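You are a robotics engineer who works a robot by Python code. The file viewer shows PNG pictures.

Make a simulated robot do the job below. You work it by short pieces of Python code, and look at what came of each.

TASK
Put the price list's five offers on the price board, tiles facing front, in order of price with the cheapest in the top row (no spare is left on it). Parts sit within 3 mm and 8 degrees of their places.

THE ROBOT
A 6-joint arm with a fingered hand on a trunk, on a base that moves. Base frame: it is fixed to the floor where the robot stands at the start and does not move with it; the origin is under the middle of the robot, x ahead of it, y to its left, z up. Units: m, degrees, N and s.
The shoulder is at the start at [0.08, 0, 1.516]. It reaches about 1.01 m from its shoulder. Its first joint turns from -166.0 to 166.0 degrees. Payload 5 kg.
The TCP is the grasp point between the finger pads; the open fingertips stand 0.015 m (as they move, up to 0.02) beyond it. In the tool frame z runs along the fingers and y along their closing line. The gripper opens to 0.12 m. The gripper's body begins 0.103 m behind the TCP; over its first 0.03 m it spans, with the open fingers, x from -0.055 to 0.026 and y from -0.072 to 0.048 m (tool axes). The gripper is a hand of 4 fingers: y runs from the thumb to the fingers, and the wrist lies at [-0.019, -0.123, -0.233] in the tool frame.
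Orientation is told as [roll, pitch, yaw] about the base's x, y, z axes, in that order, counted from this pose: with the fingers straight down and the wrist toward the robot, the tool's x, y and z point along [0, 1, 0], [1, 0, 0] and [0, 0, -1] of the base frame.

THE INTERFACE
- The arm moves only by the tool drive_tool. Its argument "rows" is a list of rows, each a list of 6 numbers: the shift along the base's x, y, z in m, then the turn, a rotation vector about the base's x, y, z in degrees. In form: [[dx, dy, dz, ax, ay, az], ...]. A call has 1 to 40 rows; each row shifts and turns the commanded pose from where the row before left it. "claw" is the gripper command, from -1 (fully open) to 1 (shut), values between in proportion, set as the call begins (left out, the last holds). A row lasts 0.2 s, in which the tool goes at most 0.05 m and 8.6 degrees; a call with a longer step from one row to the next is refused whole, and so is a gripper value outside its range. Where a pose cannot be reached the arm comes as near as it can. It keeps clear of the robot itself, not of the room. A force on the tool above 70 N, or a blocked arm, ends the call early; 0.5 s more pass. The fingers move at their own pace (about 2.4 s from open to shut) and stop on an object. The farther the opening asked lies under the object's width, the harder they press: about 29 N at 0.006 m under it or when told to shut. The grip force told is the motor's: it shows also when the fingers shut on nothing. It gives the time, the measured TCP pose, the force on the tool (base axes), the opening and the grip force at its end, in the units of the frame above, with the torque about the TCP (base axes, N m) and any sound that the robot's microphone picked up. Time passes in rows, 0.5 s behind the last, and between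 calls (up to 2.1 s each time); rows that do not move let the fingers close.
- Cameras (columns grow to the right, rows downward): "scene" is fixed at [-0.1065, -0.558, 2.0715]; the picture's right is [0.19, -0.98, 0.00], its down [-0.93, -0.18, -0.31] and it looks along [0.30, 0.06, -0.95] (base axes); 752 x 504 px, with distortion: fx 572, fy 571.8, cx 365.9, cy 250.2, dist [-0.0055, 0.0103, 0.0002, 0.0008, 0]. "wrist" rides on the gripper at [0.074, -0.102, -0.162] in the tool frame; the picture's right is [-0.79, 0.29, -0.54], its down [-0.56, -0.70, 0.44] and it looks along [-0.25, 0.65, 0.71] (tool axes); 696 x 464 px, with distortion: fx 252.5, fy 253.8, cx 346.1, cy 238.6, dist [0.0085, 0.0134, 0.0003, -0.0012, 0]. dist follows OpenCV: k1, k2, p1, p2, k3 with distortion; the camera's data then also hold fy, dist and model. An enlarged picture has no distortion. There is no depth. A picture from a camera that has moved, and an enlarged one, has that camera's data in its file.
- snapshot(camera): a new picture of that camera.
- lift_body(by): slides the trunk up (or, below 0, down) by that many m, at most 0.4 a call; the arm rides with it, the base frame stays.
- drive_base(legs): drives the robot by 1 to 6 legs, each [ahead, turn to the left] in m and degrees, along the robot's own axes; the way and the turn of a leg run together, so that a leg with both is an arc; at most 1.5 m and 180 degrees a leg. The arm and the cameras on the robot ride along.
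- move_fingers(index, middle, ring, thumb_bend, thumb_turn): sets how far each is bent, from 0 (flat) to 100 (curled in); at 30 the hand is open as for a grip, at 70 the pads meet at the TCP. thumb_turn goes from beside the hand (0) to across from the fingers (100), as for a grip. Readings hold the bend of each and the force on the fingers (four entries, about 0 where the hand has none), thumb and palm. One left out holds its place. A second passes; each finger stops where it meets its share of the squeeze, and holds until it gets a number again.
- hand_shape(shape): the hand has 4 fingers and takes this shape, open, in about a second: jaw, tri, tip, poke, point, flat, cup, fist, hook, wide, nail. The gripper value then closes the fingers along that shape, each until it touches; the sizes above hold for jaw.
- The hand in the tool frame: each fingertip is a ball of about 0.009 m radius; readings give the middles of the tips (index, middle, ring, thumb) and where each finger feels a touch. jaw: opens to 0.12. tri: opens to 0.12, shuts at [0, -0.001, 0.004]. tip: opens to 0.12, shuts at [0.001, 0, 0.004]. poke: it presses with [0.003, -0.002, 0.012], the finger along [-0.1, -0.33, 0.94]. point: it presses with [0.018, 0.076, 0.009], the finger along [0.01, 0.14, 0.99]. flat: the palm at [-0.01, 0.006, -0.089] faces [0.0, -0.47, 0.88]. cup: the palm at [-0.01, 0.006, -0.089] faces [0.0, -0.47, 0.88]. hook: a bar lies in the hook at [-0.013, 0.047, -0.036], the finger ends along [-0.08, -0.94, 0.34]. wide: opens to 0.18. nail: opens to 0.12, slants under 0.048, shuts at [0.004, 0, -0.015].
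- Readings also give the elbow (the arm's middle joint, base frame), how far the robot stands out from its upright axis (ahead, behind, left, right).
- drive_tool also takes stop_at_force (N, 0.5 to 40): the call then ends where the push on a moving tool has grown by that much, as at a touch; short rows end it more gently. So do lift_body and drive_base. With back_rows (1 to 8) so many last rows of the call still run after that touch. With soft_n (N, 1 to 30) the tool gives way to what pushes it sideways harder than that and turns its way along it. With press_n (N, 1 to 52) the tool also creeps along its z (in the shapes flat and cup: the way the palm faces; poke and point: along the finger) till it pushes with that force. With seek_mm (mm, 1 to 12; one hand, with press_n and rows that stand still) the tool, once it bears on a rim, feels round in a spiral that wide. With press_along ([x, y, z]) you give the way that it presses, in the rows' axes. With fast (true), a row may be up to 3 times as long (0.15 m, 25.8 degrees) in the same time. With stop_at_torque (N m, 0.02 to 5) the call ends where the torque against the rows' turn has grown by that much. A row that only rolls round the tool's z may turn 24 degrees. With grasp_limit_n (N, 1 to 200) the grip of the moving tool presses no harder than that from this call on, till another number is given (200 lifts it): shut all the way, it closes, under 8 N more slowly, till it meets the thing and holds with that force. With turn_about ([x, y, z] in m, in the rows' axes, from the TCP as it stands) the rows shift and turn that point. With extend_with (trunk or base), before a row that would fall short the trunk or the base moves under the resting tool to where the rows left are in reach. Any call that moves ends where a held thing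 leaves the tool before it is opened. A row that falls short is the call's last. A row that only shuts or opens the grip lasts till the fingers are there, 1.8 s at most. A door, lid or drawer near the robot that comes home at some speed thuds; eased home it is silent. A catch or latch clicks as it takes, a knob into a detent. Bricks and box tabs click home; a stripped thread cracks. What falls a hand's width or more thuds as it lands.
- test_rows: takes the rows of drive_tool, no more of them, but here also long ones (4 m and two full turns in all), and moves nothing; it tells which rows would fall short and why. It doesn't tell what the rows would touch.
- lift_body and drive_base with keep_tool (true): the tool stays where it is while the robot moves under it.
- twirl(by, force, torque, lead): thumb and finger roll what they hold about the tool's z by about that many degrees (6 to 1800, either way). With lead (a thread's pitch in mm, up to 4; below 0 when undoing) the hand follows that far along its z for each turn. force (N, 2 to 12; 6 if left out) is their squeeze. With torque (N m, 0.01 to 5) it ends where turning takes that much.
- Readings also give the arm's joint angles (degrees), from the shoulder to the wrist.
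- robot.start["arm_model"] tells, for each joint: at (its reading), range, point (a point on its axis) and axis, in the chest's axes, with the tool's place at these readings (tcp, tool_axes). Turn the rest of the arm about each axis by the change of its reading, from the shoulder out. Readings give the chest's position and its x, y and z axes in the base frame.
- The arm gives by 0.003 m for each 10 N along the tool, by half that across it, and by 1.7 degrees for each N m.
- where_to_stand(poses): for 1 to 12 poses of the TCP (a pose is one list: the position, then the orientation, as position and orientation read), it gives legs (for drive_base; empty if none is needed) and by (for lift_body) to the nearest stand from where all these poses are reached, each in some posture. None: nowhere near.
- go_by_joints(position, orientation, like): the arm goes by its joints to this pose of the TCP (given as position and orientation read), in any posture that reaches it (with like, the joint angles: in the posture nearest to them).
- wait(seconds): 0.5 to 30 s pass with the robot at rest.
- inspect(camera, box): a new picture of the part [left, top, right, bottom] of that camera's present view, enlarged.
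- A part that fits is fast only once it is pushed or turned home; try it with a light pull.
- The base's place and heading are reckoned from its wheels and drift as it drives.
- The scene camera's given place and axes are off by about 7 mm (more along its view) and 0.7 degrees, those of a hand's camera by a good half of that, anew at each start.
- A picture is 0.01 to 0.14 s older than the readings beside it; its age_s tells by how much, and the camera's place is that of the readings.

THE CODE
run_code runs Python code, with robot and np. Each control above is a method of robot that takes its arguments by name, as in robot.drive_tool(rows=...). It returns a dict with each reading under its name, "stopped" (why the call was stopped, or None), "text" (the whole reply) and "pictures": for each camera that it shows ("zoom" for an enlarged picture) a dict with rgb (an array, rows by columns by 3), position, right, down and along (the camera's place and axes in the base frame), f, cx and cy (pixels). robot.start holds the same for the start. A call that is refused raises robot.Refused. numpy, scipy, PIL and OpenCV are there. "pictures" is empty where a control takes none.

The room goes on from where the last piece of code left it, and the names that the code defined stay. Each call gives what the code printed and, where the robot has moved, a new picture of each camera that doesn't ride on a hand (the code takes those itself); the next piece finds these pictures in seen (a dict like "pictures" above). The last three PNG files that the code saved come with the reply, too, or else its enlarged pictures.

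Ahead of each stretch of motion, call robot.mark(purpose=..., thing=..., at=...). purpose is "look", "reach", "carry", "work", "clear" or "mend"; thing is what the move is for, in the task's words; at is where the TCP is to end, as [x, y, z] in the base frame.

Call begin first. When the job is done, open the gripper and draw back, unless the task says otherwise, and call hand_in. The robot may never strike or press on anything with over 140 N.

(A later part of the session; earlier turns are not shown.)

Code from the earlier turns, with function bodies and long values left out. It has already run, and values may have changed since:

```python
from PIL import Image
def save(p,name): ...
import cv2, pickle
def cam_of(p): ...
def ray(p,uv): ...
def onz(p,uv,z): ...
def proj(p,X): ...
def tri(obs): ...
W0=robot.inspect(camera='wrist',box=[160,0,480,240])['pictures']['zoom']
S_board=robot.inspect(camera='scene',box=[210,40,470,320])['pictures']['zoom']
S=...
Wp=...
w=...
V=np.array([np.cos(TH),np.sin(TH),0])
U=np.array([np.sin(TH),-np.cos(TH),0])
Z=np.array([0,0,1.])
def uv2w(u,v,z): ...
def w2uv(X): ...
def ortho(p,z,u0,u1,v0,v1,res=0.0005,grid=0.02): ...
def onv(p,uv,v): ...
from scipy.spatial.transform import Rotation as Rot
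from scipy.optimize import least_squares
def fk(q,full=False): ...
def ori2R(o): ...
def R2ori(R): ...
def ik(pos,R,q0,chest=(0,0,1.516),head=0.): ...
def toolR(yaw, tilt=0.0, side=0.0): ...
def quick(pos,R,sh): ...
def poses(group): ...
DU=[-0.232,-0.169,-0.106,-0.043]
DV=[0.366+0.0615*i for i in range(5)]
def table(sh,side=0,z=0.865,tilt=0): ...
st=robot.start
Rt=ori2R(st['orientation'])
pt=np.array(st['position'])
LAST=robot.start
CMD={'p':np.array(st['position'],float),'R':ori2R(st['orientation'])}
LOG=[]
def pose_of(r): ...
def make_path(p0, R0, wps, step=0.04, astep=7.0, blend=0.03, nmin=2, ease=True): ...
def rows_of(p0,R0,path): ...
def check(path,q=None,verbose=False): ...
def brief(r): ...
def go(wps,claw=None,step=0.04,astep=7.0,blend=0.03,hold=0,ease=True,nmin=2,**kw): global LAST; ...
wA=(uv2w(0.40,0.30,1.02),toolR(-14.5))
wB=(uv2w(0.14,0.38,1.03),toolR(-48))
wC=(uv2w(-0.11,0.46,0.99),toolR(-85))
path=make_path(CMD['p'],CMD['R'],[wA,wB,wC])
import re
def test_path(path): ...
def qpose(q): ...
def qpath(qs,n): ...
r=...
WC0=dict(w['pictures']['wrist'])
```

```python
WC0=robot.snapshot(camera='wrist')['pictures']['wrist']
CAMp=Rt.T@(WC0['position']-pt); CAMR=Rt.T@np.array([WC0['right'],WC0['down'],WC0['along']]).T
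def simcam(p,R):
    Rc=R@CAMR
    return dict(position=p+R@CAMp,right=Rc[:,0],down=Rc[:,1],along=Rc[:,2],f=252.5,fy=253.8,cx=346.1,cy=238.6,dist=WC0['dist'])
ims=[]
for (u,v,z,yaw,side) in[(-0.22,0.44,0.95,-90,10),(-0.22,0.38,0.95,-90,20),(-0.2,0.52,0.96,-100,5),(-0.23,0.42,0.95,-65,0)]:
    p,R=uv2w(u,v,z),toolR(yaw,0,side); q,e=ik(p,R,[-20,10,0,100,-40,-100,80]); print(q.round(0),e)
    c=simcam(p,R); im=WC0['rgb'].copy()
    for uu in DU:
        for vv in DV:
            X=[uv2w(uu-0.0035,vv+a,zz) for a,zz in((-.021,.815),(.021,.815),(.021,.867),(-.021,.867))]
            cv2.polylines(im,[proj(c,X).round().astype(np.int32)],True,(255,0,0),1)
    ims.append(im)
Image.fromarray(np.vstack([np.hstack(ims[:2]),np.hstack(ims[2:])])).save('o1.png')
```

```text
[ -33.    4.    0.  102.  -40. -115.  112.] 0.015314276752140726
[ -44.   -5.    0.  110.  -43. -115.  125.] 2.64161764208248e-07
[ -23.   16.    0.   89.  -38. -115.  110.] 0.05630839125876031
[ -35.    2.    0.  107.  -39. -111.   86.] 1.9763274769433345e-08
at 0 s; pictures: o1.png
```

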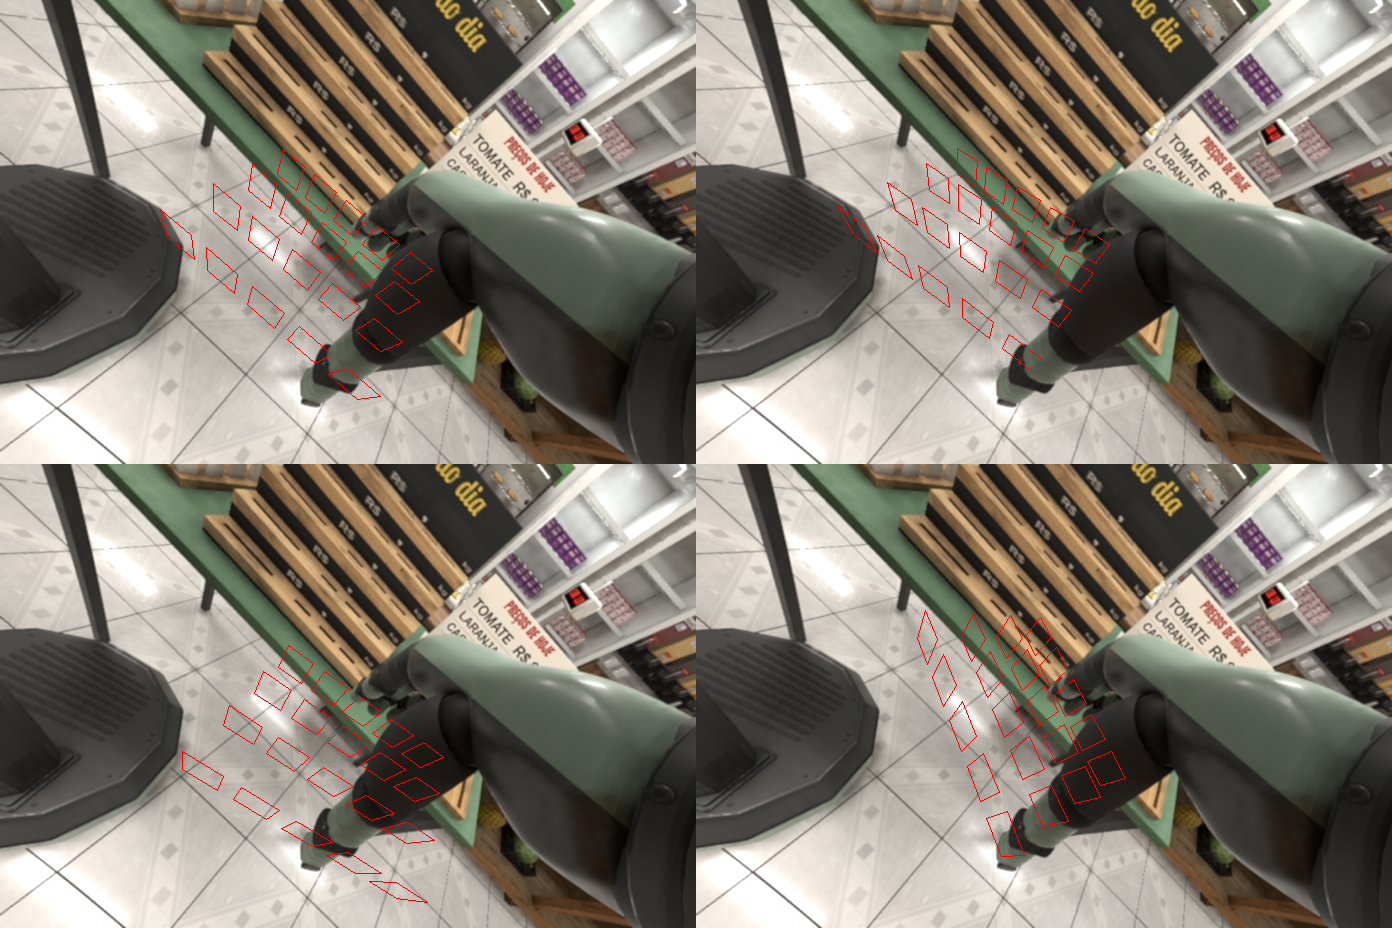

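```python
wA=(uv2w(0.37,0.33,1.0),toolR(-14.5)); wB=(uv2w(0.09,0.45,1.03),toolR(-42)); wC=(uv2w(-0.24,0.37,0.95),toolR(-74,0,14))
path=make_path(CMD['p'],CMD['R'],[wA,wB,wC],blend=0.005); check(path,verbose=True)
print(test_path(path)['text'])
c=simcam(*wC); im=WC0['rgb'].copy()
for uu in DU:
    for vv in DV:
        X=[uv2w(uu-0.0035,vv+a,zz) for a,zz in((-.021,.815),(.021,.815),(.021,.867),(-.021,.867))]
        cv2.polylines(im,[proj(c,X).round().astype(np.int32)],True,(255,0,0),1)
Image.fromarray(im).save('o1.png')
```

```text
[0.4979 0.0505 0.9791] [ 119.   31.    0.   70.   36. -115. -106.] 3.3
[0.4866 0.0752 0.981 ] [ 117.   28.    0.   75.   37. -115. -102.] 3.7
[0.4705 0.1105 0.9836] [ 113.   24.    0.   82.   38. -115.  -96.] 0.0
[0.4543 0.1458 0.9862] [ 110.   21.    0.   87.   39. -113.  -90.] 0.0
[0.4382 0.181  0.9889] [ 106.   18.    0.   92.   40. -112.  -85.] 0.0
[0.4221 0.2163 0.9915] [ 102.   15.    0.   97.   40. -109.  -79.] 0.0
[0.4059 0.2516 0.9941] [  98.   13.    0.  100.   39. -107.  -73.] 0.0
[0.3898 0.2868 0.9968] [  93.   11.    0.  103.   38. -104.  -68.] 0.0
[0.3736 0.3221 0.9994] [  88.   10.    0.  105.   36. -101.  -62.] 0.0
[0.342 0.342 1.003] [ 84.   6.   0. 111.  34. -99. -56.] 0.0
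[0.3065 0.3572 1.0068] [ 79.   2.   0. 117.  31. -96. -49.] 0.0
[0.2709 0.3725 1.0106] [ 74.  -2.   0. 122.  27. -94. -42.] 0.0
[0.2353 0.3877 1.0144] [ 67.  -6.   0. 127.  23. -91. -33.] 0.0
[0.1998 0.403  1.0182] [ 60.  -9.   0. 130.  17. -88. -24.] 0.0
[0.1642 0.4182 1.022 ] [ 51. -11.   0. 133.  10. -86. -14.] 0.0
[0.1287 0.4334 1.0259] [ 41. -12.   0. 134.   2. -85.  -2.] 0.0
[0.0931 0.4486 1.0296] [ 31. -11.   0. 134.  -6. -87.   9.] 0.0
[0.056  0.4418 1.0218] [ 23. -15.   0. 135. -12. -85.  20.] 0.0
[0.0193 0.4328 1.0128] [ 13. -17.   0. 136. -19. -85.  33.] 0.0
[-0.0175  0.4239  1.0039] [  3. -19.   0. 135. -25. -87.  46.] 0.0
[-0.0543  0.415   0.995 ] [ -7. -19.   0. 133. -31. -90.  58.] 0.0
[-0.0911  0.4061  0.9861] [-17. -18.   0. 131. -35. -94.  71.] 0.0
[-0.1278  0.3972  0.9772] [-26. -16.   0. 128. -38. -99.  82.] 0.0
[-0.1646  0.3883  0.9683] [ -34.  -13.    0.  124.  -40. -103.   92.] 0.0
[-0.2014  0.3794  0.9594] [ -40.  -10.    0.  119.  -41. -107.  101.] 0.0
[-0.2271  0.3731  0.9531] [ -44.   -7.    0.  115.  -41. -110.  107.] 0.0
[-0.24  0.37  0.95] [ -46.   -6.    0.  113.  -41. -111.  110.] 0.0
would fall short: row 19, 20, 21, 22, 23, 24, 25, 26, 27 (row 19: the arm would meet the robot's body; short by 0.019 m and 2.0 degrees; another posture of the arm reaches the last pose; with extend_with the robot looks for a place from which the rows are in reach)
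fingertips at the last pose, as now bent (base frame): [[0.445, 0.077, 0.947], [0.425, 0.07, 0.941], [0.404, 0.064, 0.941], [0.4, 0.206, 0.947]]
at 0 s; pictures: scene, o1.png
```

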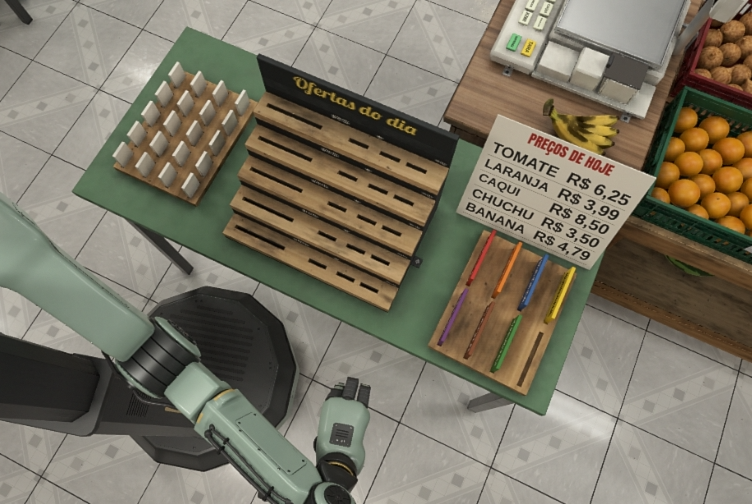

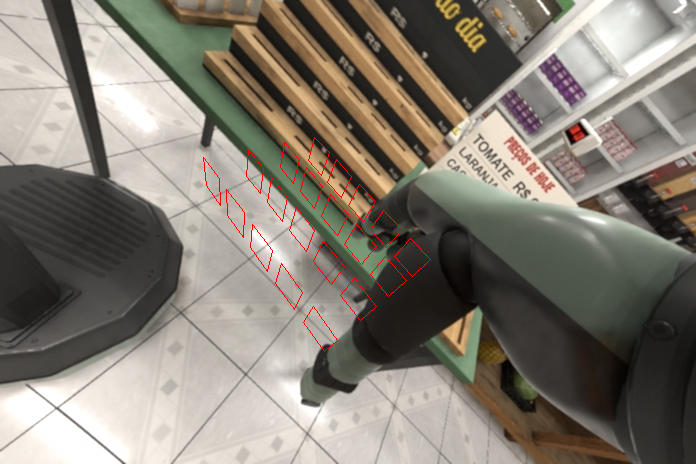

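```python
VIEWS=[]
def look(name,boxes=(),cam='wrist'):
    r=robot.snapshot(camera=cam); p=r['pictures'][cam]
    d=dict(name=name,full=p,zoom=[robot.inspect(camera=cam,box=[int(x) for x in b])['pictures']['zoom'] for b in boxes],pose=pose_of(LAST),tips=np.array(LAST['fingertips']),q=LAST['joint angles'])
    VIEWS.append(d); return d
def mosaic(cam='wrist',box=(0,0,696,464),k=3):
    # stitched enlarged picture as one pinhole camera
    base=robot.snapshot(camera=cam)['pictures'][cam]; H,W=base['rgb'].shape[:2]
    f=base['f']*k; x0,y0,x1,y1=box
    out=dict(position=base['position'],right=base['right'],down=base['down'],along=base['along'],f=f,cx=(base['cx']-x0)*k,cy=(base['cy']-y0)*k)
    w_,h_=int((x1-x0)*k),int((y1-y0)*k); acc=np.zeros((h_,w_,3),np.float32); wt=np.zeros((h_,w_),np.float32)
    tw,th=W/k,H/k; nx=int(np.ceil((x1-x0-8)/(tw-8))); ny=int(np.ceil((y1-y0-8)/(th-8)))
    xs=np.linspace(x0,max(x0,x1-tw),nx); ys=np.linspace(y0,max(y0,y1-th),ny)
    gx,gy=np.meshgrid(np.arange(w_),np.arange(h_))
    for bx in xs:
        for by in ys:
            z=robot.inspect(camera=cam,box=[int(bx),int(by),int(min(W,bx+tw)),int(min(H,by+th))])['pictures']['zoom']
            mx=((gx-out['cx'])/f*z['f']+z['cx']).astype(np.float32); my=((gy-out['cy'])/f*z['f']+z['cy']).astype(np.float32)
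            hh,ww=z['rgb'].shape[:2]
            m=np.clip(np.minimum(np.minimum(mx,ww-1-mx),np.minimum(my,hh-1-my)),0,12)
            acc+=cv2.remap(z['rgb'],mx,my,cv2.INTER_CUBIC).astype(np.float32)*m[...,None]; wt+=m
    out['rgb']=(acc/np.maximum(wt,1e-6)[...,None]).astype(np.uint8); out['pose']=pose_of(LAST); out['tips']=np.array(LAST['fingertips']); out['q']=LAST['joint angles']; out['chest']=LAST['chest position']
    return out
M0=mosaic(box=(130,0,500,330),k=3)
MS=mosaic('scene',box=(60,10,680,430),k=3)
robot.mark(purpose='reach',thing='digit tiles in their rack',at=[float(x) for x in uv2w(-0.235,0.34,0.95)])
r=robot.hand_shape(shape='tri'); LAST=r; print(r['text'])
r=go([wA],claw=0.5,hold=0)
print(r['text'])
MA=mosaic(box=(100,0,560,420),k=3); save(MA,'m.png')
```

```text
clock: 0.9
position: [-0.0892, -0.4971, 0.9782]
orientation: [0.0, 0.0, 0.0]
force: [-0.1, 0.3, 0.0]
moment: [0.0, 0.0, 0.04]
grip_width: 0.1182
finger_force: 0.0
shape: tri
bend: [31.0, 30.0, 94.0, 30.0, 97.0]
finger forces: [0.1, 0.0, 0.1, 0.0, 0.0, 0.1]
fingertips: [[0.0104, 0.0681, 0.004], [-0.0109, 0.0683, 0.0048], [-0.0327, -0.0092, -0.0634], [-0.0005, -0.0704, 0.0015]]
joint angles: [119.6, 32.6, 0.0, 66.8, 35.3, -115.0, -108.7]
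elbow: [-0.0465, -0.2182, 1.1955]
trunk travel left (down, up): [-0.795, 0.045]
robot x, y, heading: [-0.0002, -0.003, -0.2]
stands out: [0.296, 0.296, 0.338, 0.569]
chest position: [-0.0001, 0.0002, 1.516]
chest axes: [[1.0, 0.0, 0.0001], [0.0, 1.0, 0.0002], [-0.0001, -0.0002, 1.0]]
t 3.4 uvz [0.3692 0.3289 0.9985] ori [-0.2, 0.2, -14.8] F [-0.1, 0.9, 0.6] grip 0.03 0.1 ff [0.0, 0.0, 0.0, 0.0, 0.1, 0.0] stop None q [86.8, 9.5, 0.0, 106.1, 35.3, -100.3, -60.7] chest z 1.516
clock: 3.4
position: [0.226, -0.4398, 0.9985]
orientation: [-0.2, 0.2, -14.8]
force: [-0.1, 0.9, 0.6]
moment: [-0.01, 0.06, 0.01]
grip_width: 0.03
finger_force: 0.1
shape: tri
bend: [61.0, 60.0, 95.0, 61.0, 100.0]
finger forces: [0.0, 0.0, 0.0, 0.0, 0.1, 0.0]
fingertips: [[0.0111, 0.0232, 0.0047], [-0.012, 0.0242, 0.0036], [-0.0331, -0.0082, -0.0652], [-0.0004, -0.0248, 0.0034]]
joint angles: [86.8, 9.5, 0.0, 106.1, 35.3, -100.3, -60.7]
elbow: [0.0838, -0.105, 1.1193]
joints allow a turn about the tool's z of: [140.0, -30.0]
trunk travel left (down, up): [-0.795, 0.045]
robot x, y, heading: [-0.0002, -0.003, -0.2]
stands out: [0.296, 0.296, 0.338, 0.505]
chest position: [-0.0, 0.0004, 1.516]
chest axes: [[1.0, 0.0, 0.0], [0.0, 1.0, 0.0], [0.0, 0.0, 1.0]]
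at 3 s; pictures: scene, m.png
```

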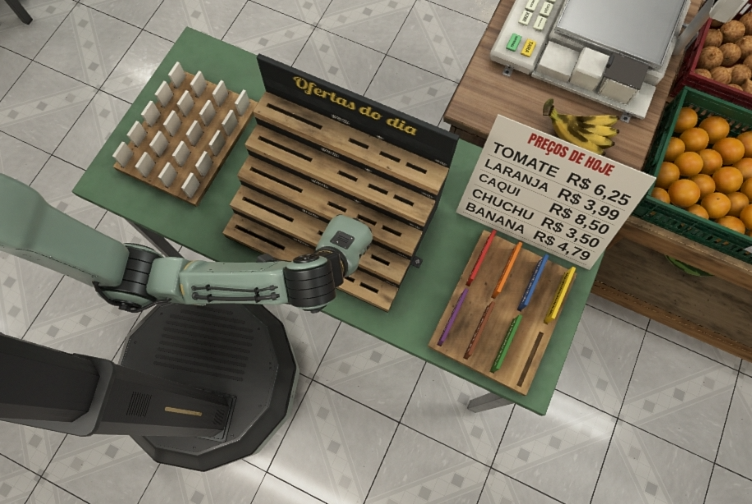

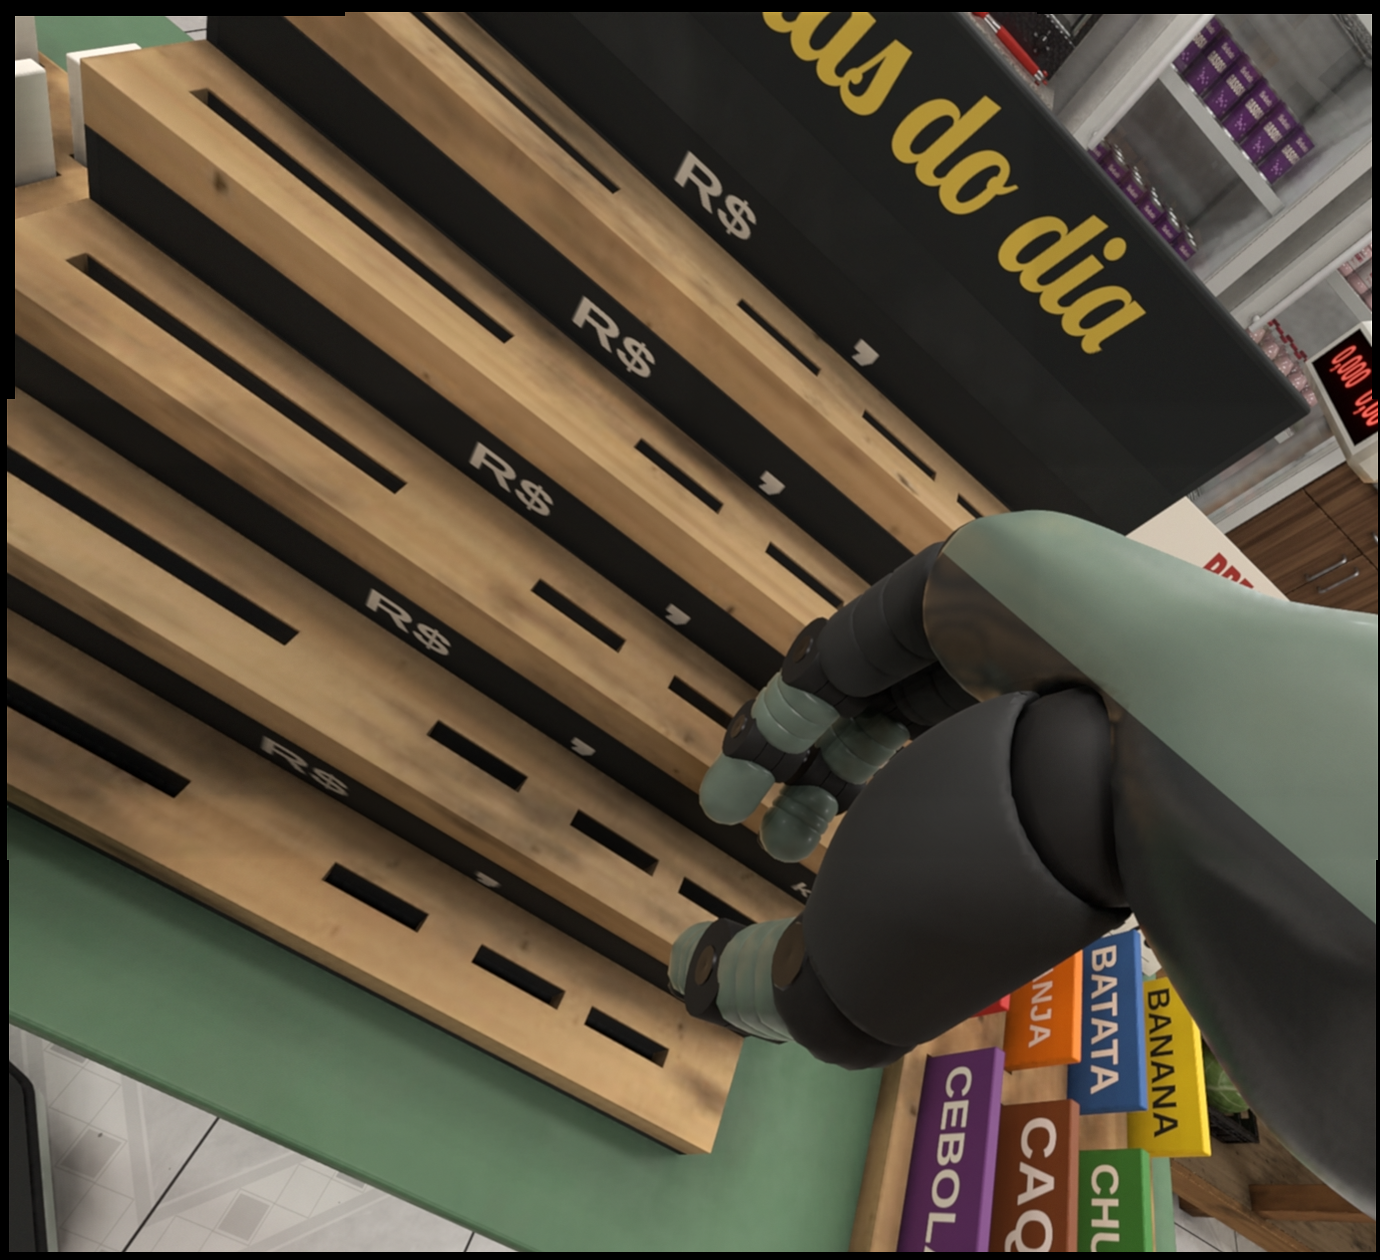

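```python
print('cam in tool',(lambda p,R:(R.T@(MA['position']-p),R.T@MA['right'],R.T@MA['along']))(*MA['pose']))
wB=(uv2w(0.09,0.46,1.03),toolR(-42)); wB2=(uv2w(-0.07,0.46,1.0),toolR(-64,0,3),0.08); wC=(uv2w(-0.235,0.34,0.95),toolR(-80,0,18))
path=make_path(CMD['p'],CMD['R'],[wB,wB2,wC],blend=0.005); o=check(path); print(o[:,1].min(),np.abs(o[:,5]).max(),o[:,7].max())
t=test_path(path); print(t['text'])
if 'every row' in t['text']:
    r=go([wB])
    MB=mosaic(box=(0,0,696,464),k=2); save(MB,'m.png')
    print('cam in tool',(lambda p,R:(R.T@(MB['position']-p),R.T@MB['right'],R.T@MB['along']))(*MB['pose']))
```

```text
cam in tool (array([ 0.0708, -0.1012, -0.1614]), array([-0.7893,  0.2892, -0.5417]), array([-0.2509,  0.6533,  0.7144]))
-11.382338772144385 114.60904061376831 9.32939410299783e-07
every row is in reach
fingertips at the last pose, as now bent (base frame): [[0.403, 0.122, 0.949], [0.381, 0.117, 0.942], [0.335, 0.141, 1.001], [0.384, 0.167, 0.946]]
t 5.8 uvz [0.0905 0.4604 1.0283] ori [-0.1, -0.3, -42.1] F [0.1, -0.4, -0.1] grip 0.03 0.0 ff [0.1, 0.0, 0.0, 0.0, 0.1, 0.0] stop None q [29.4, -10.0, 0.0, 133.1, -7.7, -86.5, 10.6] chest z 1.516
cam in tool (array([ 0.0708, -0.1023, -0.1604]), array([-0.7898,  0.2885, -0.5412]), array([-0.2515,  0.6525,  0.7148]))
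at 6 s; pictures: scene, m.png
```

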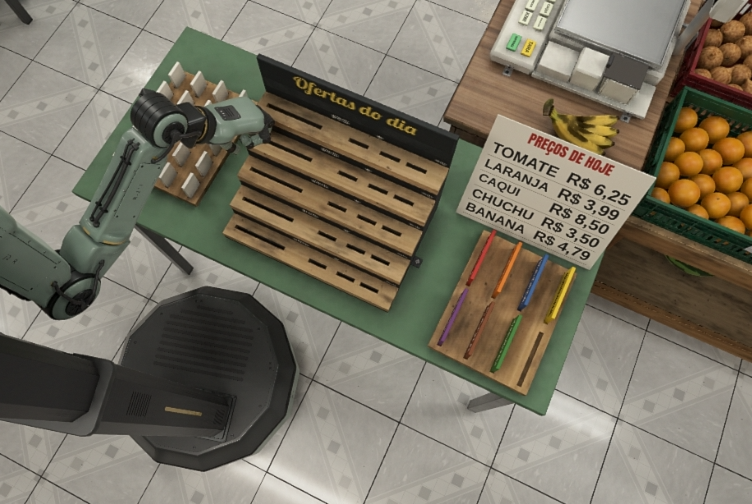

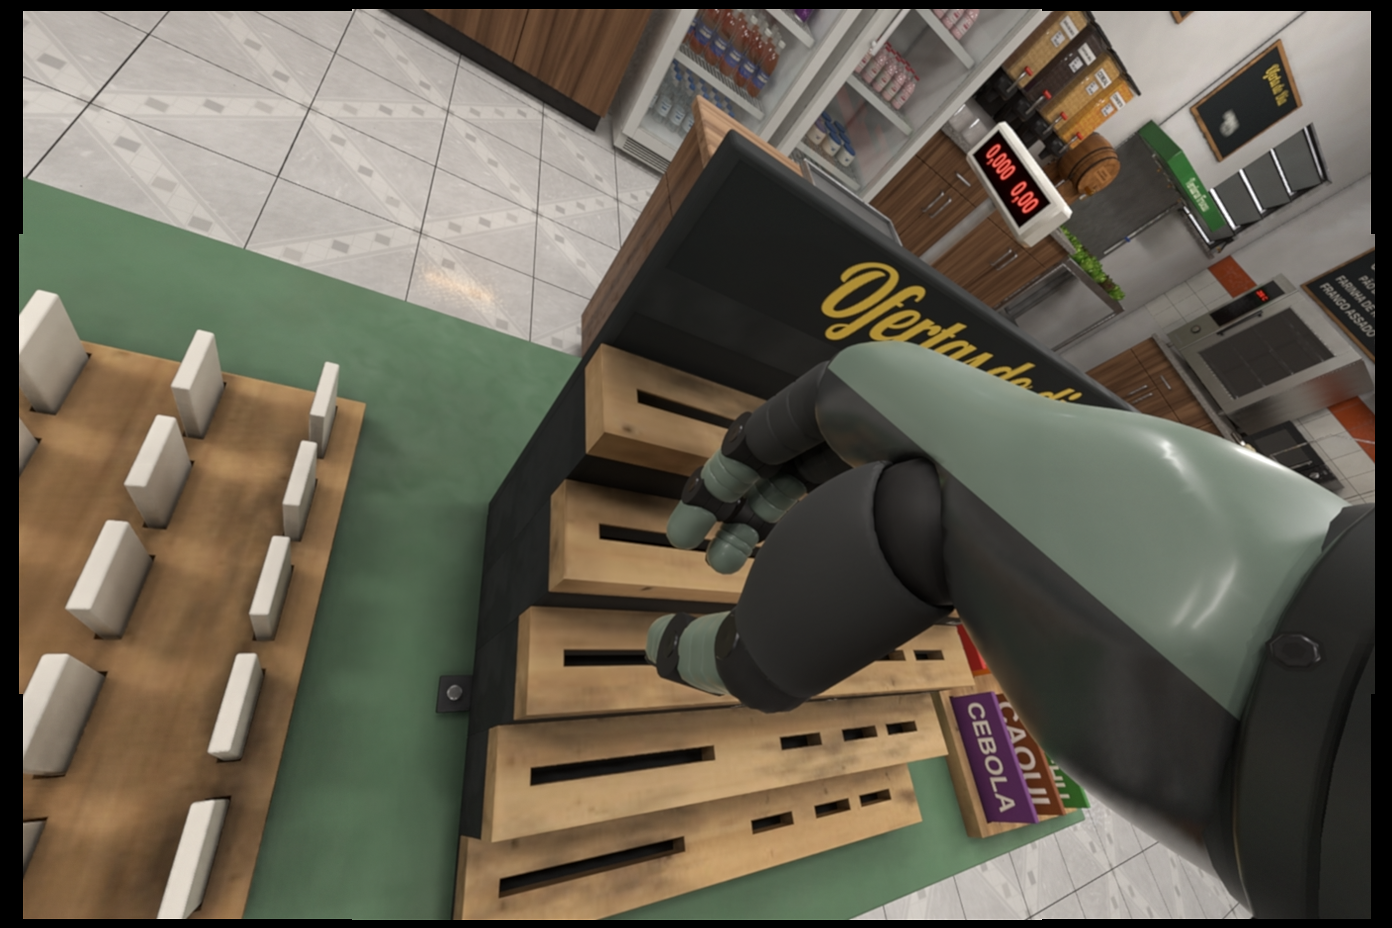

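```python
r=go([wB2,wC])
MC=mosaic(box=(120,80,480,400),k=4); save(MC,'m.png')
print('cam in tool',(lambda p,R:(R.T@(MC['position']-p),R.T@MC['right'],R.T@MC['along']))(*MC['pose']))
```

```text
t 8.7 uvz [-0.2351  0.3384  0.9486] ori [18.3, 0.0, -79.9] F [0.4, 0.6, -1.2] grip 0.03 0.1 ff [0.1, 0.0, 0.0, 0.1, 0.0, 0.0] stop None q [-51.8, -8.6, 0.0, 114.8, -42.7, -114.6, 122.1] chest z 1.516
cam in tool (array([ 0.0708, -0.0993, -0.1625]), array([-0.7878,  0.2872, -0.5448]), array([-0.2538,  0.6548,  0.7119]))
at 9 s; pictures: scene, m.png
```

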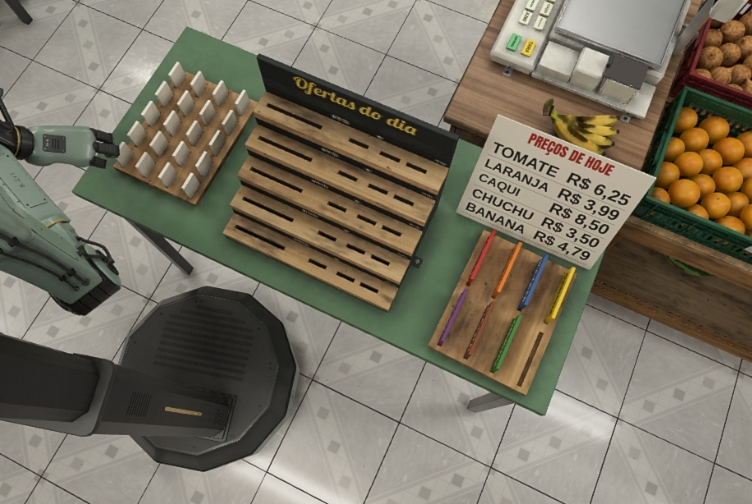

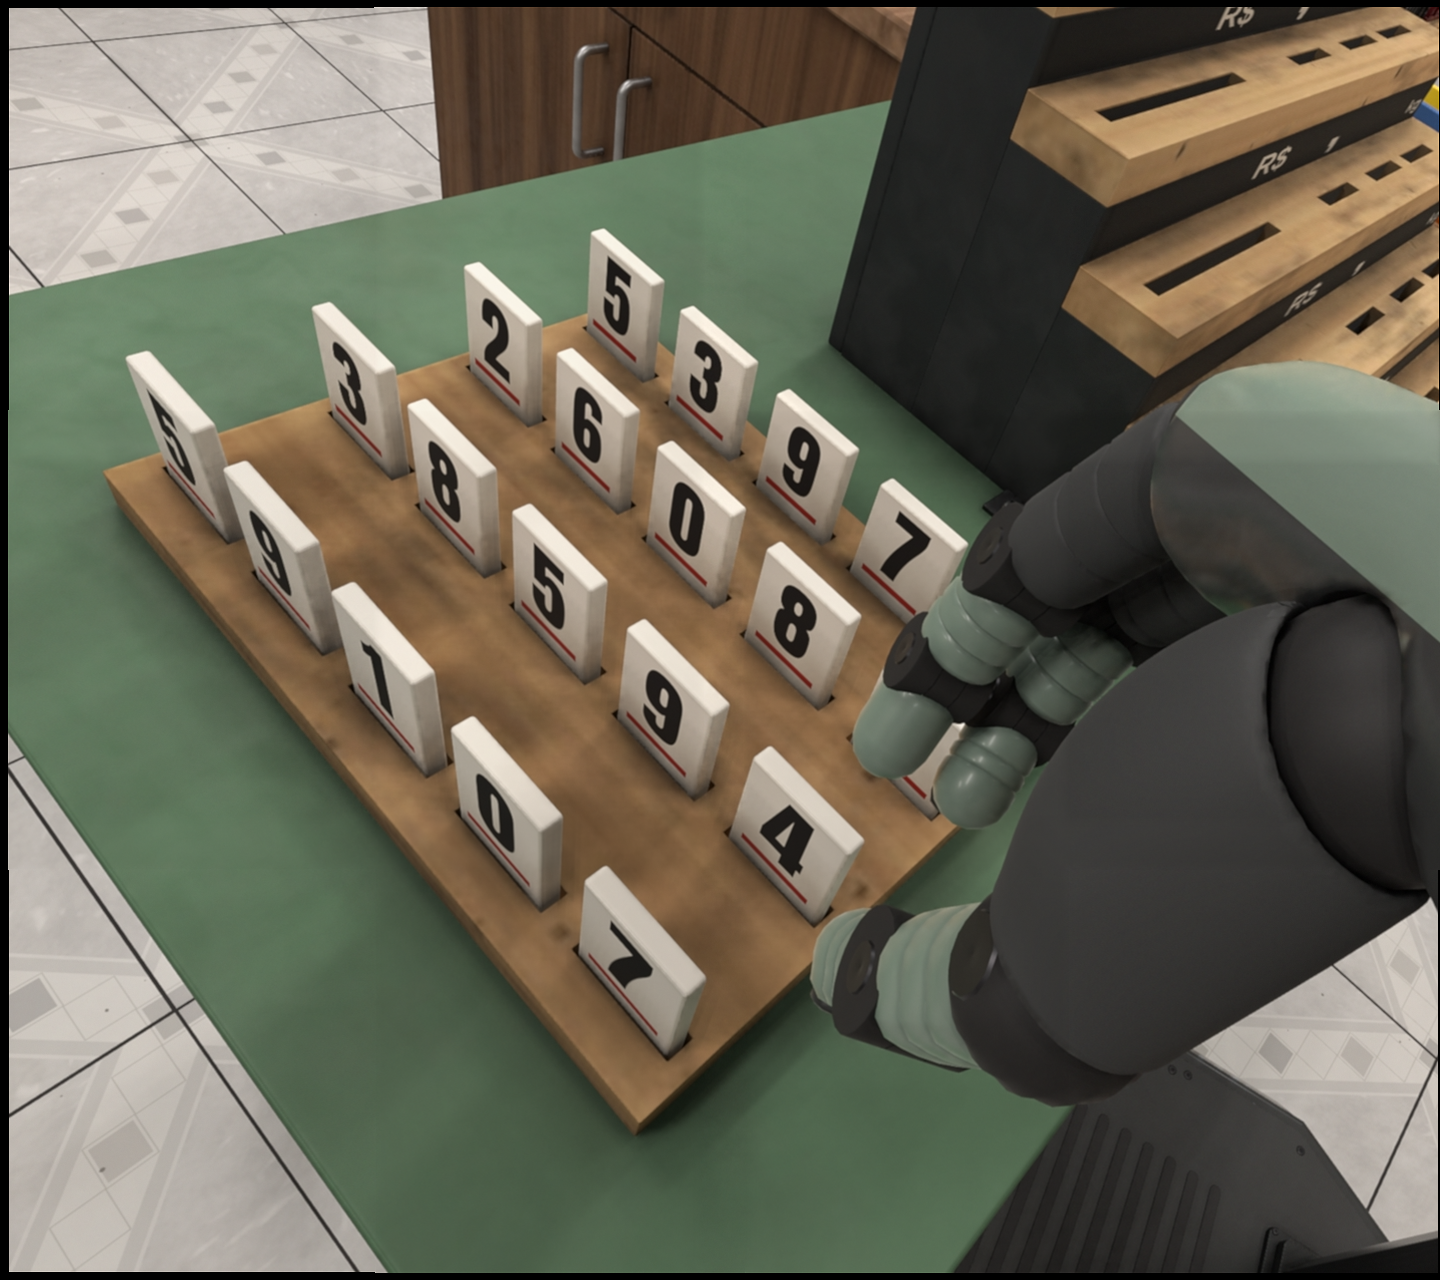

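```python
from scipy.ndimage import map_coordinates, gaussian_filter1d
def corr(p,c):
    # camera with a correction c=(rotvec, shift), both in the camera's own axes
    R=np.array([p['right'],p['down'],p['along']]).T
    u_,s_,vt=np.linalg.svd(R); R=u_@vt
    R2=R@Rot.from_rotvec(c[:3]).as_matrix()
    o={k:v for k,v in p.items()}
    o.update(position=np.array(p['position'])+R@c[3:6],right=R2[:,0],down=R2[:,1],along=R2[:,2]); return o
# board: u0,v0,z0,yaw,depth,rise,un,u2,u3,Ld,Ln,Ws
BP=np.array([0.3067,0.327,0.816,0.,0.0565,0.0475,-0.149,0.0705,0.129,0.045,0.130,0.0095])
def b2w(bp,X):
    X=np.array(X,float); c,s=np.cos(bp[3]),np.sin(bp[3])
    u=bp[0]+c*X[...,0]-s*X[...,1]; v=bp[1]+s*X[...,0]+c*X[...,1]
    return u[...,None]*U+v[...,None]*V+(bp[2]+X[...,2])[...,None]*Z
def slot_c(bp,k,j): return np.array([[bp[6],0,bp[7],bp[8]][j],k*bp[4],k*bp[5]])
def board_samples():
    S=[]
    for k in range(5):
        for j in range(4):
            n=12 if j==0 else 5
            for t in np.linspace(-.8,.8,n): S+= [(k,j,t,1,0,1),(k,j,t,-1,0,-1)]
            for t in(-.45,0,.45): S+= [(k,j,1,t,1,0),(k,j,-1,t,-1,0)]
    return np.array(S)
BS=board_samples()
def board_pts(bp,S):
    k=S[:,0]; j=S[:,1].astype(int); uc=np.array([bp[6],0,bp[7],bp[8]])[j]; L=np.where(j==0,bp[10],bp[9])
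    X=np.c_[uc+S[:,2]*L/2,k*bp[4]+S[:,3]*bp[11]/2,k*bp[5]]
    Tn=np.c_[S[:,5],-S[:,4],0*k]; No=np.c_[S[:,4],S[:,5],0*k]
    return b2w(bp,X),b2w(bp,X+Tn*0.001),b2w(bp,X+No*0.001)
def normals(p,X,XT,XN):
    q=proj(p,X); t=proj(p,XT)-q; n=np.c_[t[:,1],-t[:,0]]; n/=np.linalg.norm(n,axis=1,keepdims=True)+1e-12
    sc=((proj(p,XN)-q)*n).sum(1); n*=np.sign(sc)[:,None]
    return q,n,np.abs(sc)
def profiles(p,q,n,rng,st=0.25):
    ts=np.arange(-rng,rng+1e-6,st); pts=q[:,None,:]+ts[None,:,None]*n[:,None,:]
    im=p['rgb']
    pr=np.stack([map_coordinates(im[...,c],[pts[...,1],pts[...,0]],order=1,mode='constant',output=np.float32) for c in range(3)],-1)
    return ts,pr
def iswood(c): return (c[...,0]>85)&(c[...,0]-c[...,2]>30)&(c[...,0]>c[...,1]*1.12)&(c[...,1]>c[...,2]*1.12)&(c[...,2]>0.3*c[...,0])
def find_slot_edges(p,X,XT,XN,rng):
    q,n,sc=normals(p,X,XT,XN); H,W=p['rgb'].shape[:2]
    front=(X-p['position'])@p['along']>0.05
    ts,pr=profiles(p,q,n,rng+4); g=gaussian_filter1d(pr.mean(-1),3,axis=1,order=1)*4
    sh=12; out=np.roll(pr,-sh,1); ins=np.roll(pr,sh,1)
    ok=iswood(out)&(ins.mean(-1)<0.72*out.mean(-1))&(ins.mean(-1)>2)&(np.abs(ts)<=rng)[None]&(ins[...,0]>=ins[...,1]-3)
    s=np.where(ok,g,0); i=s.argmax(1); ar=np.arange(len(q)); i=np.clip(i,1,len(ts)-2)
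    a,b,c=g[ar,i-1],g[ar,i],g[ar,i+1]; dlt=np.clip((a-c)/(2*(a-2*b+c)-1e-9),-1,1)
    t=ts[i]+dlt*0.25
    good=(s[ar,i]>7)&front&(q[:,0]>15)&(q[:,0]<W-15)&(q[:,1]>15)&(q[:,1]<H-15)&(b>=a)&(b>=c)&(sc>0.25)
    return good,q+n*t[:,None],n
def fit_view(p,c0,ptsfun,finder,rngs=(20,10,5,3),prior=(0.02,0.01)):
    c=np.array(c0,float); X,XT,XN=ptsfun()
    for rng in rngs:
        good,m,n=finder(corr(p,c),X,XT,XN,rng)
        def f(x): return np.r_[((proj(corr(p,x),X[good])-m[good])*n[good]).sum(1),(x[:3]-c0[:3])/prior[0],(x[3:]-c0[3:])/prior[1]]
        s=least_squares(f,c,loss='cauchy',f_scale=max(0.5,rng/5),x_scale=0.001); c=s.x
    return c,good,m,n,s.fun[:-6]
views={'0':M0,'A':MA,'B':MB,'C':MC,'S':MS}; VC={}
for k,p in views.items():
    c,good,m,n,res=fit_view(p,np.zeros(6),lambda:board_pts(BP,BS),find_slot_edges); VC[k]=c
    print(k,np.degrees(c[:3]).round(2),(c[3:]*1000).round(1),good.sum(),np.median(np.abs(res)).round(2))
def overlay(p,X,col=(255,0,0),im=None,r=1):
    im=p['rgb'].copy() if im is None else im
    for q in proj(p,X):
        if np.all(np.abs(q)<5000): cv2.circle(im,(int(round(q[0]*16)),int(round(q[1]*16))),r*16,col,-1,cv2.LINE_AA,4)
    return im
Image.fromarray(overlay(corr(MA,VC['A']),board_pts(BP,BS)[0])).save('o1.png')
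```

```text
0 [-0.75 -1.14 -0.57] [12.9 -2.8 -8.8] 309 0.52
A [-0.42 -0.54 -0.63] [ 1.5  3.6 -7.3] 209 1.01
B [-0.75  0.03 -1.14] [ 5.8  5.5 -2.6] 178 0.48
C [ 2.09 -1.81  1.2 ] [21.2 13.4  5.3] 117 0.42
S [-1.3  -0.63  0.04] [ 13.1 -29.4  13.2] 367 0.45
at 9 s; pictures: o1.png
```

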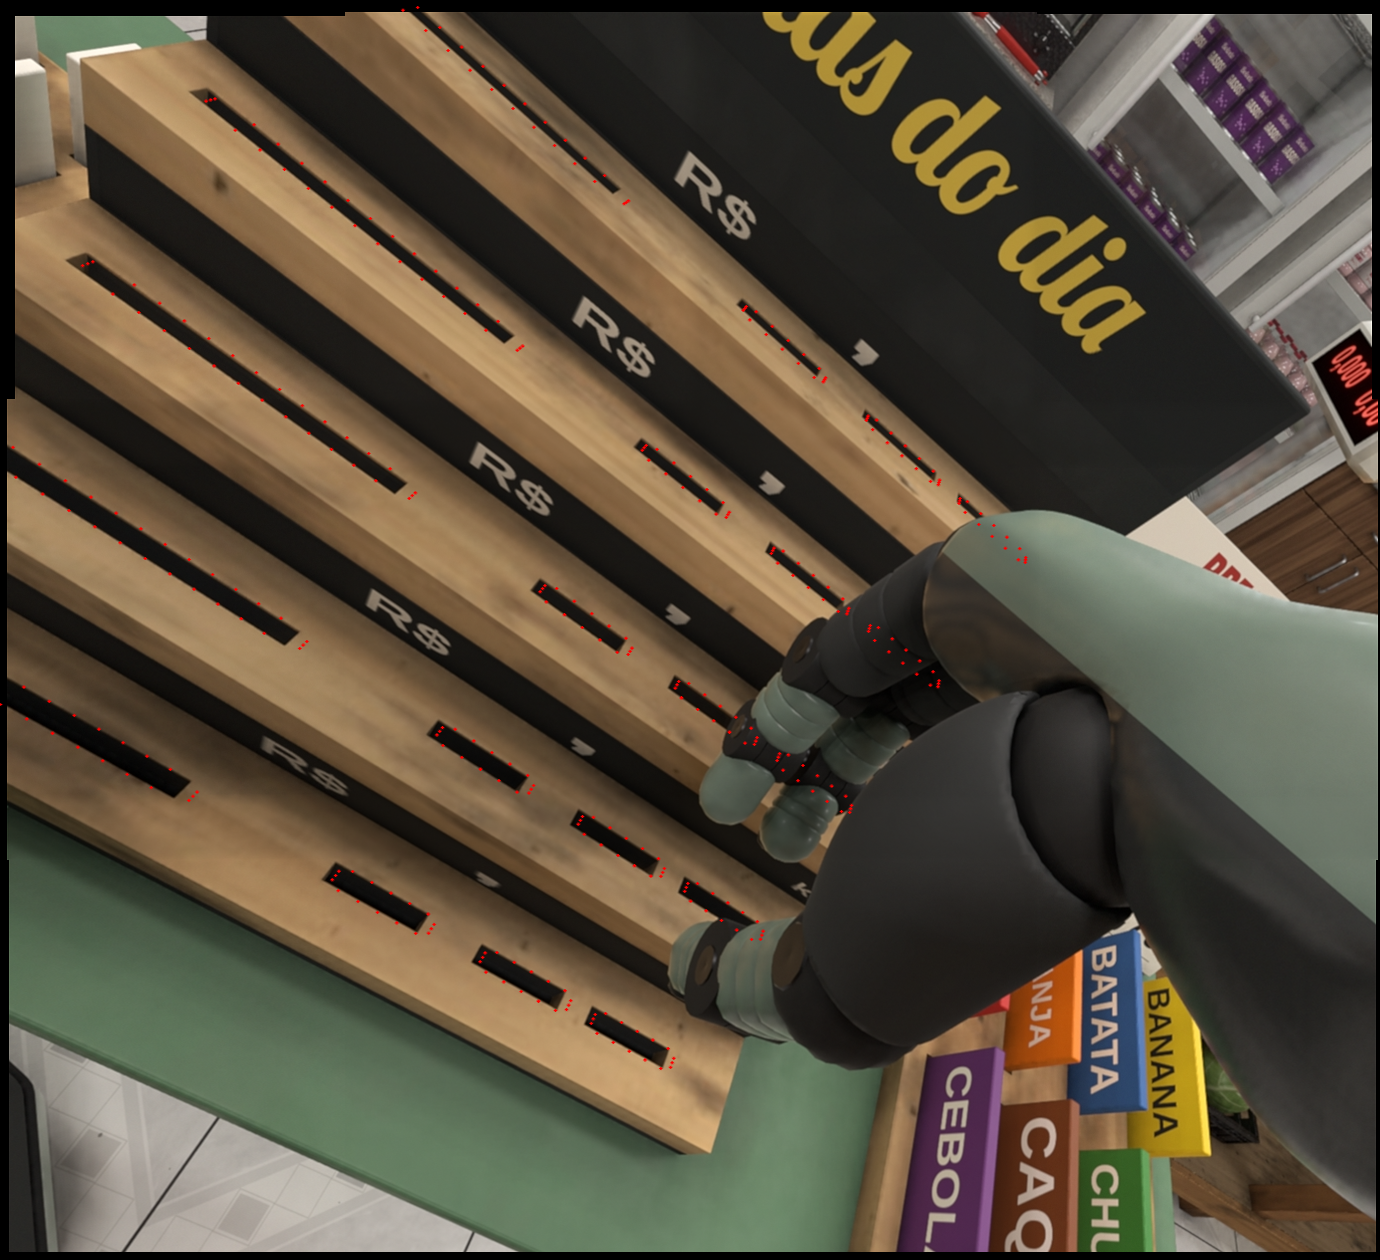

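```python
def zoom2mos(z,m,uv): return proj(m,z['position']+ray(z,uv))[0]
KJ=[(0,1),(0,2),(0,3),(0,0),(1,1),(1,2),(1,3),(1,0),(2,1),(2,2),(2,3),(3,1),(3,2),(3,3),(4,1),(4,2),(4,3)]
seed={'A':[(0,1,0,375,897),(0,2,0,518,976),(0,3,0,626,1037),(1,1,0,477,756),(1,2,0,614,842),(2,1,0,578,615),(3,1,0,678,476),(4,1,0,779,337),(4,2,0,899,445),(2,0,-1,78,258),(2,0,1,400,487),(3,0,-1,199,90),(3,0,1,508,339)],
'B':[(0,1,0,771,823),(0,2,0,832,808),(0,3,0,875,798),(1,1,0,800,741),(1,2,0,859,734),(1,3,0,901,728),(0,0,-1,500,887),(0,0,1,684,845),(1,0,-1,531,776),(1,0,1,714,753),(2,0,-1,564,658),(3,0,-1,599,532),(4,0,-1,638,397)],
'C':[(3,0,-1,1105,116),(3,0,1,1237,79),(3,1,0,1310,57),(3,2,0,1358,42),(3,3,0,1395,32),(2,0,-1,1152,289),(2,0,1,1272,228),(2,1,0,1338,193),(2,2,0,1383,171),(2,3,0,1417,153),(1,1,0,1365,320),(1,2,0,1407,289)],
'0':[(k,j,0,*zoom2mos(W0,M0,uv)) for (k,j),uv in zip(KJ,Wp) if j>0],
'S':[(k,j,0,*zoom2mos(S_board,MS,uv)) for (k,j),uv in zip(KJ,S) if j>0]}
def seedpts(bp,sd):
    sd=np.array(sd); Sx=np.c_[sd[:,0],sd[:,1],sd[:,2],0*sd[:,0],0*sd[:,0],0*sd[:,0]]
    return board_pts(bp,Sx)[0],sd[:,3:5]
def f(x):
    bp=np.r_[x[12:21],BP[9],x[21],BP[11]]; out=[]
    for k,sd in seed.items():
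        X,m=seedpts(bp,sd); out.append((proj(corr(views[k],x[6:12] if k=='S' else x[:6]),X)-m).ravel())
    return np.r_[np.concatenate(out),x[:3]/0.007,x[3:6]/0.004,x[6:9]/0.012,x[9:12]/0.008]
s=least_squares(f,np.r_[np.zeros(12),BP[:9],BP[10]],x_scale=0.001,loss='soft_l1'); x=s.x
CW=x[:6]; CS=x[6:12]; BP=np.r_[x[12:21],BP[9],x[21],BP[11]]
print(np.degrees(CW[:3]),CW[3:]*1000,np.degrees(CS[:3]),CS[3:]*1000); print(BP,np.degrees(BP[3]),np.std(s.fun))
for k,p in views.items():
    c0=CS if k=='S' else CW
    c,good,m,n,res=fit_view(p,c0,lambda:board_pts(BP,BS),find_slot_edges,rngs=(6,4,3),prior=(0.002,0.001)); VC[k]=c
    print(k,np.degrees(c[:3]-c0[:3]).round(2),((c[3:]-c0[3:])*1000).round(1),good.sum(),np.median(np.abs(res)).round(2))
```

```text
[ 0.0024  0.1613 -0.3197] [-3.1007 -1.1347 -4.237 ] [ 0.3057 -0.042  -0.0425] [-1.3407 -3.3198 -0.6388]
[ 0.2984  0.338   0.808  -0.0052  0.056   0.0498 -0.1513  0.0719  0.1315  0.045   0.1298  0.0095] -0.29819603574634135 0.9232508078252043
0 [0.01 0.02 0.08] [-0.   0.1  0.7] 319 0.41
A [0.05 0.01 0.12] [-1.   0.5  0. ] 298 0.45
B [0.02 0.03 0.13] [0.7 0.5 0.7] 223 0.43
C [ 0.   -0.05  0.03] [ 0.3  0.4 -0.3] 182 0.45
S [-0.34  0.03  0.17] [-0.5 -7.9  5.1] 366 0.32
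at 9 s; pictures: none, as the robot has not moved
```

```python
a=robot.inspect(camera='wrist',box=[200,240,316,350])['pictures']['zoom']; save(a,'z1.png'); print(a['f'],a['rgb'].shape)
a=robot.inspect(camera='wrist',box=[225,250,275,315])['pictures']['zoom']; save(a,'z2.png'); print(a['f'],a['rgb'].shape)
a=robot.inspect(camera='scene',box=[40,100,160,190])['pictures']['zoom']; save(a,'z3.png'); SH1=a
```

```text
1063.7 (460, 696, 3)
1799.4 (460, 696, 3)
at 9 s; pictures: z1.png, z2.png, z3.png
```

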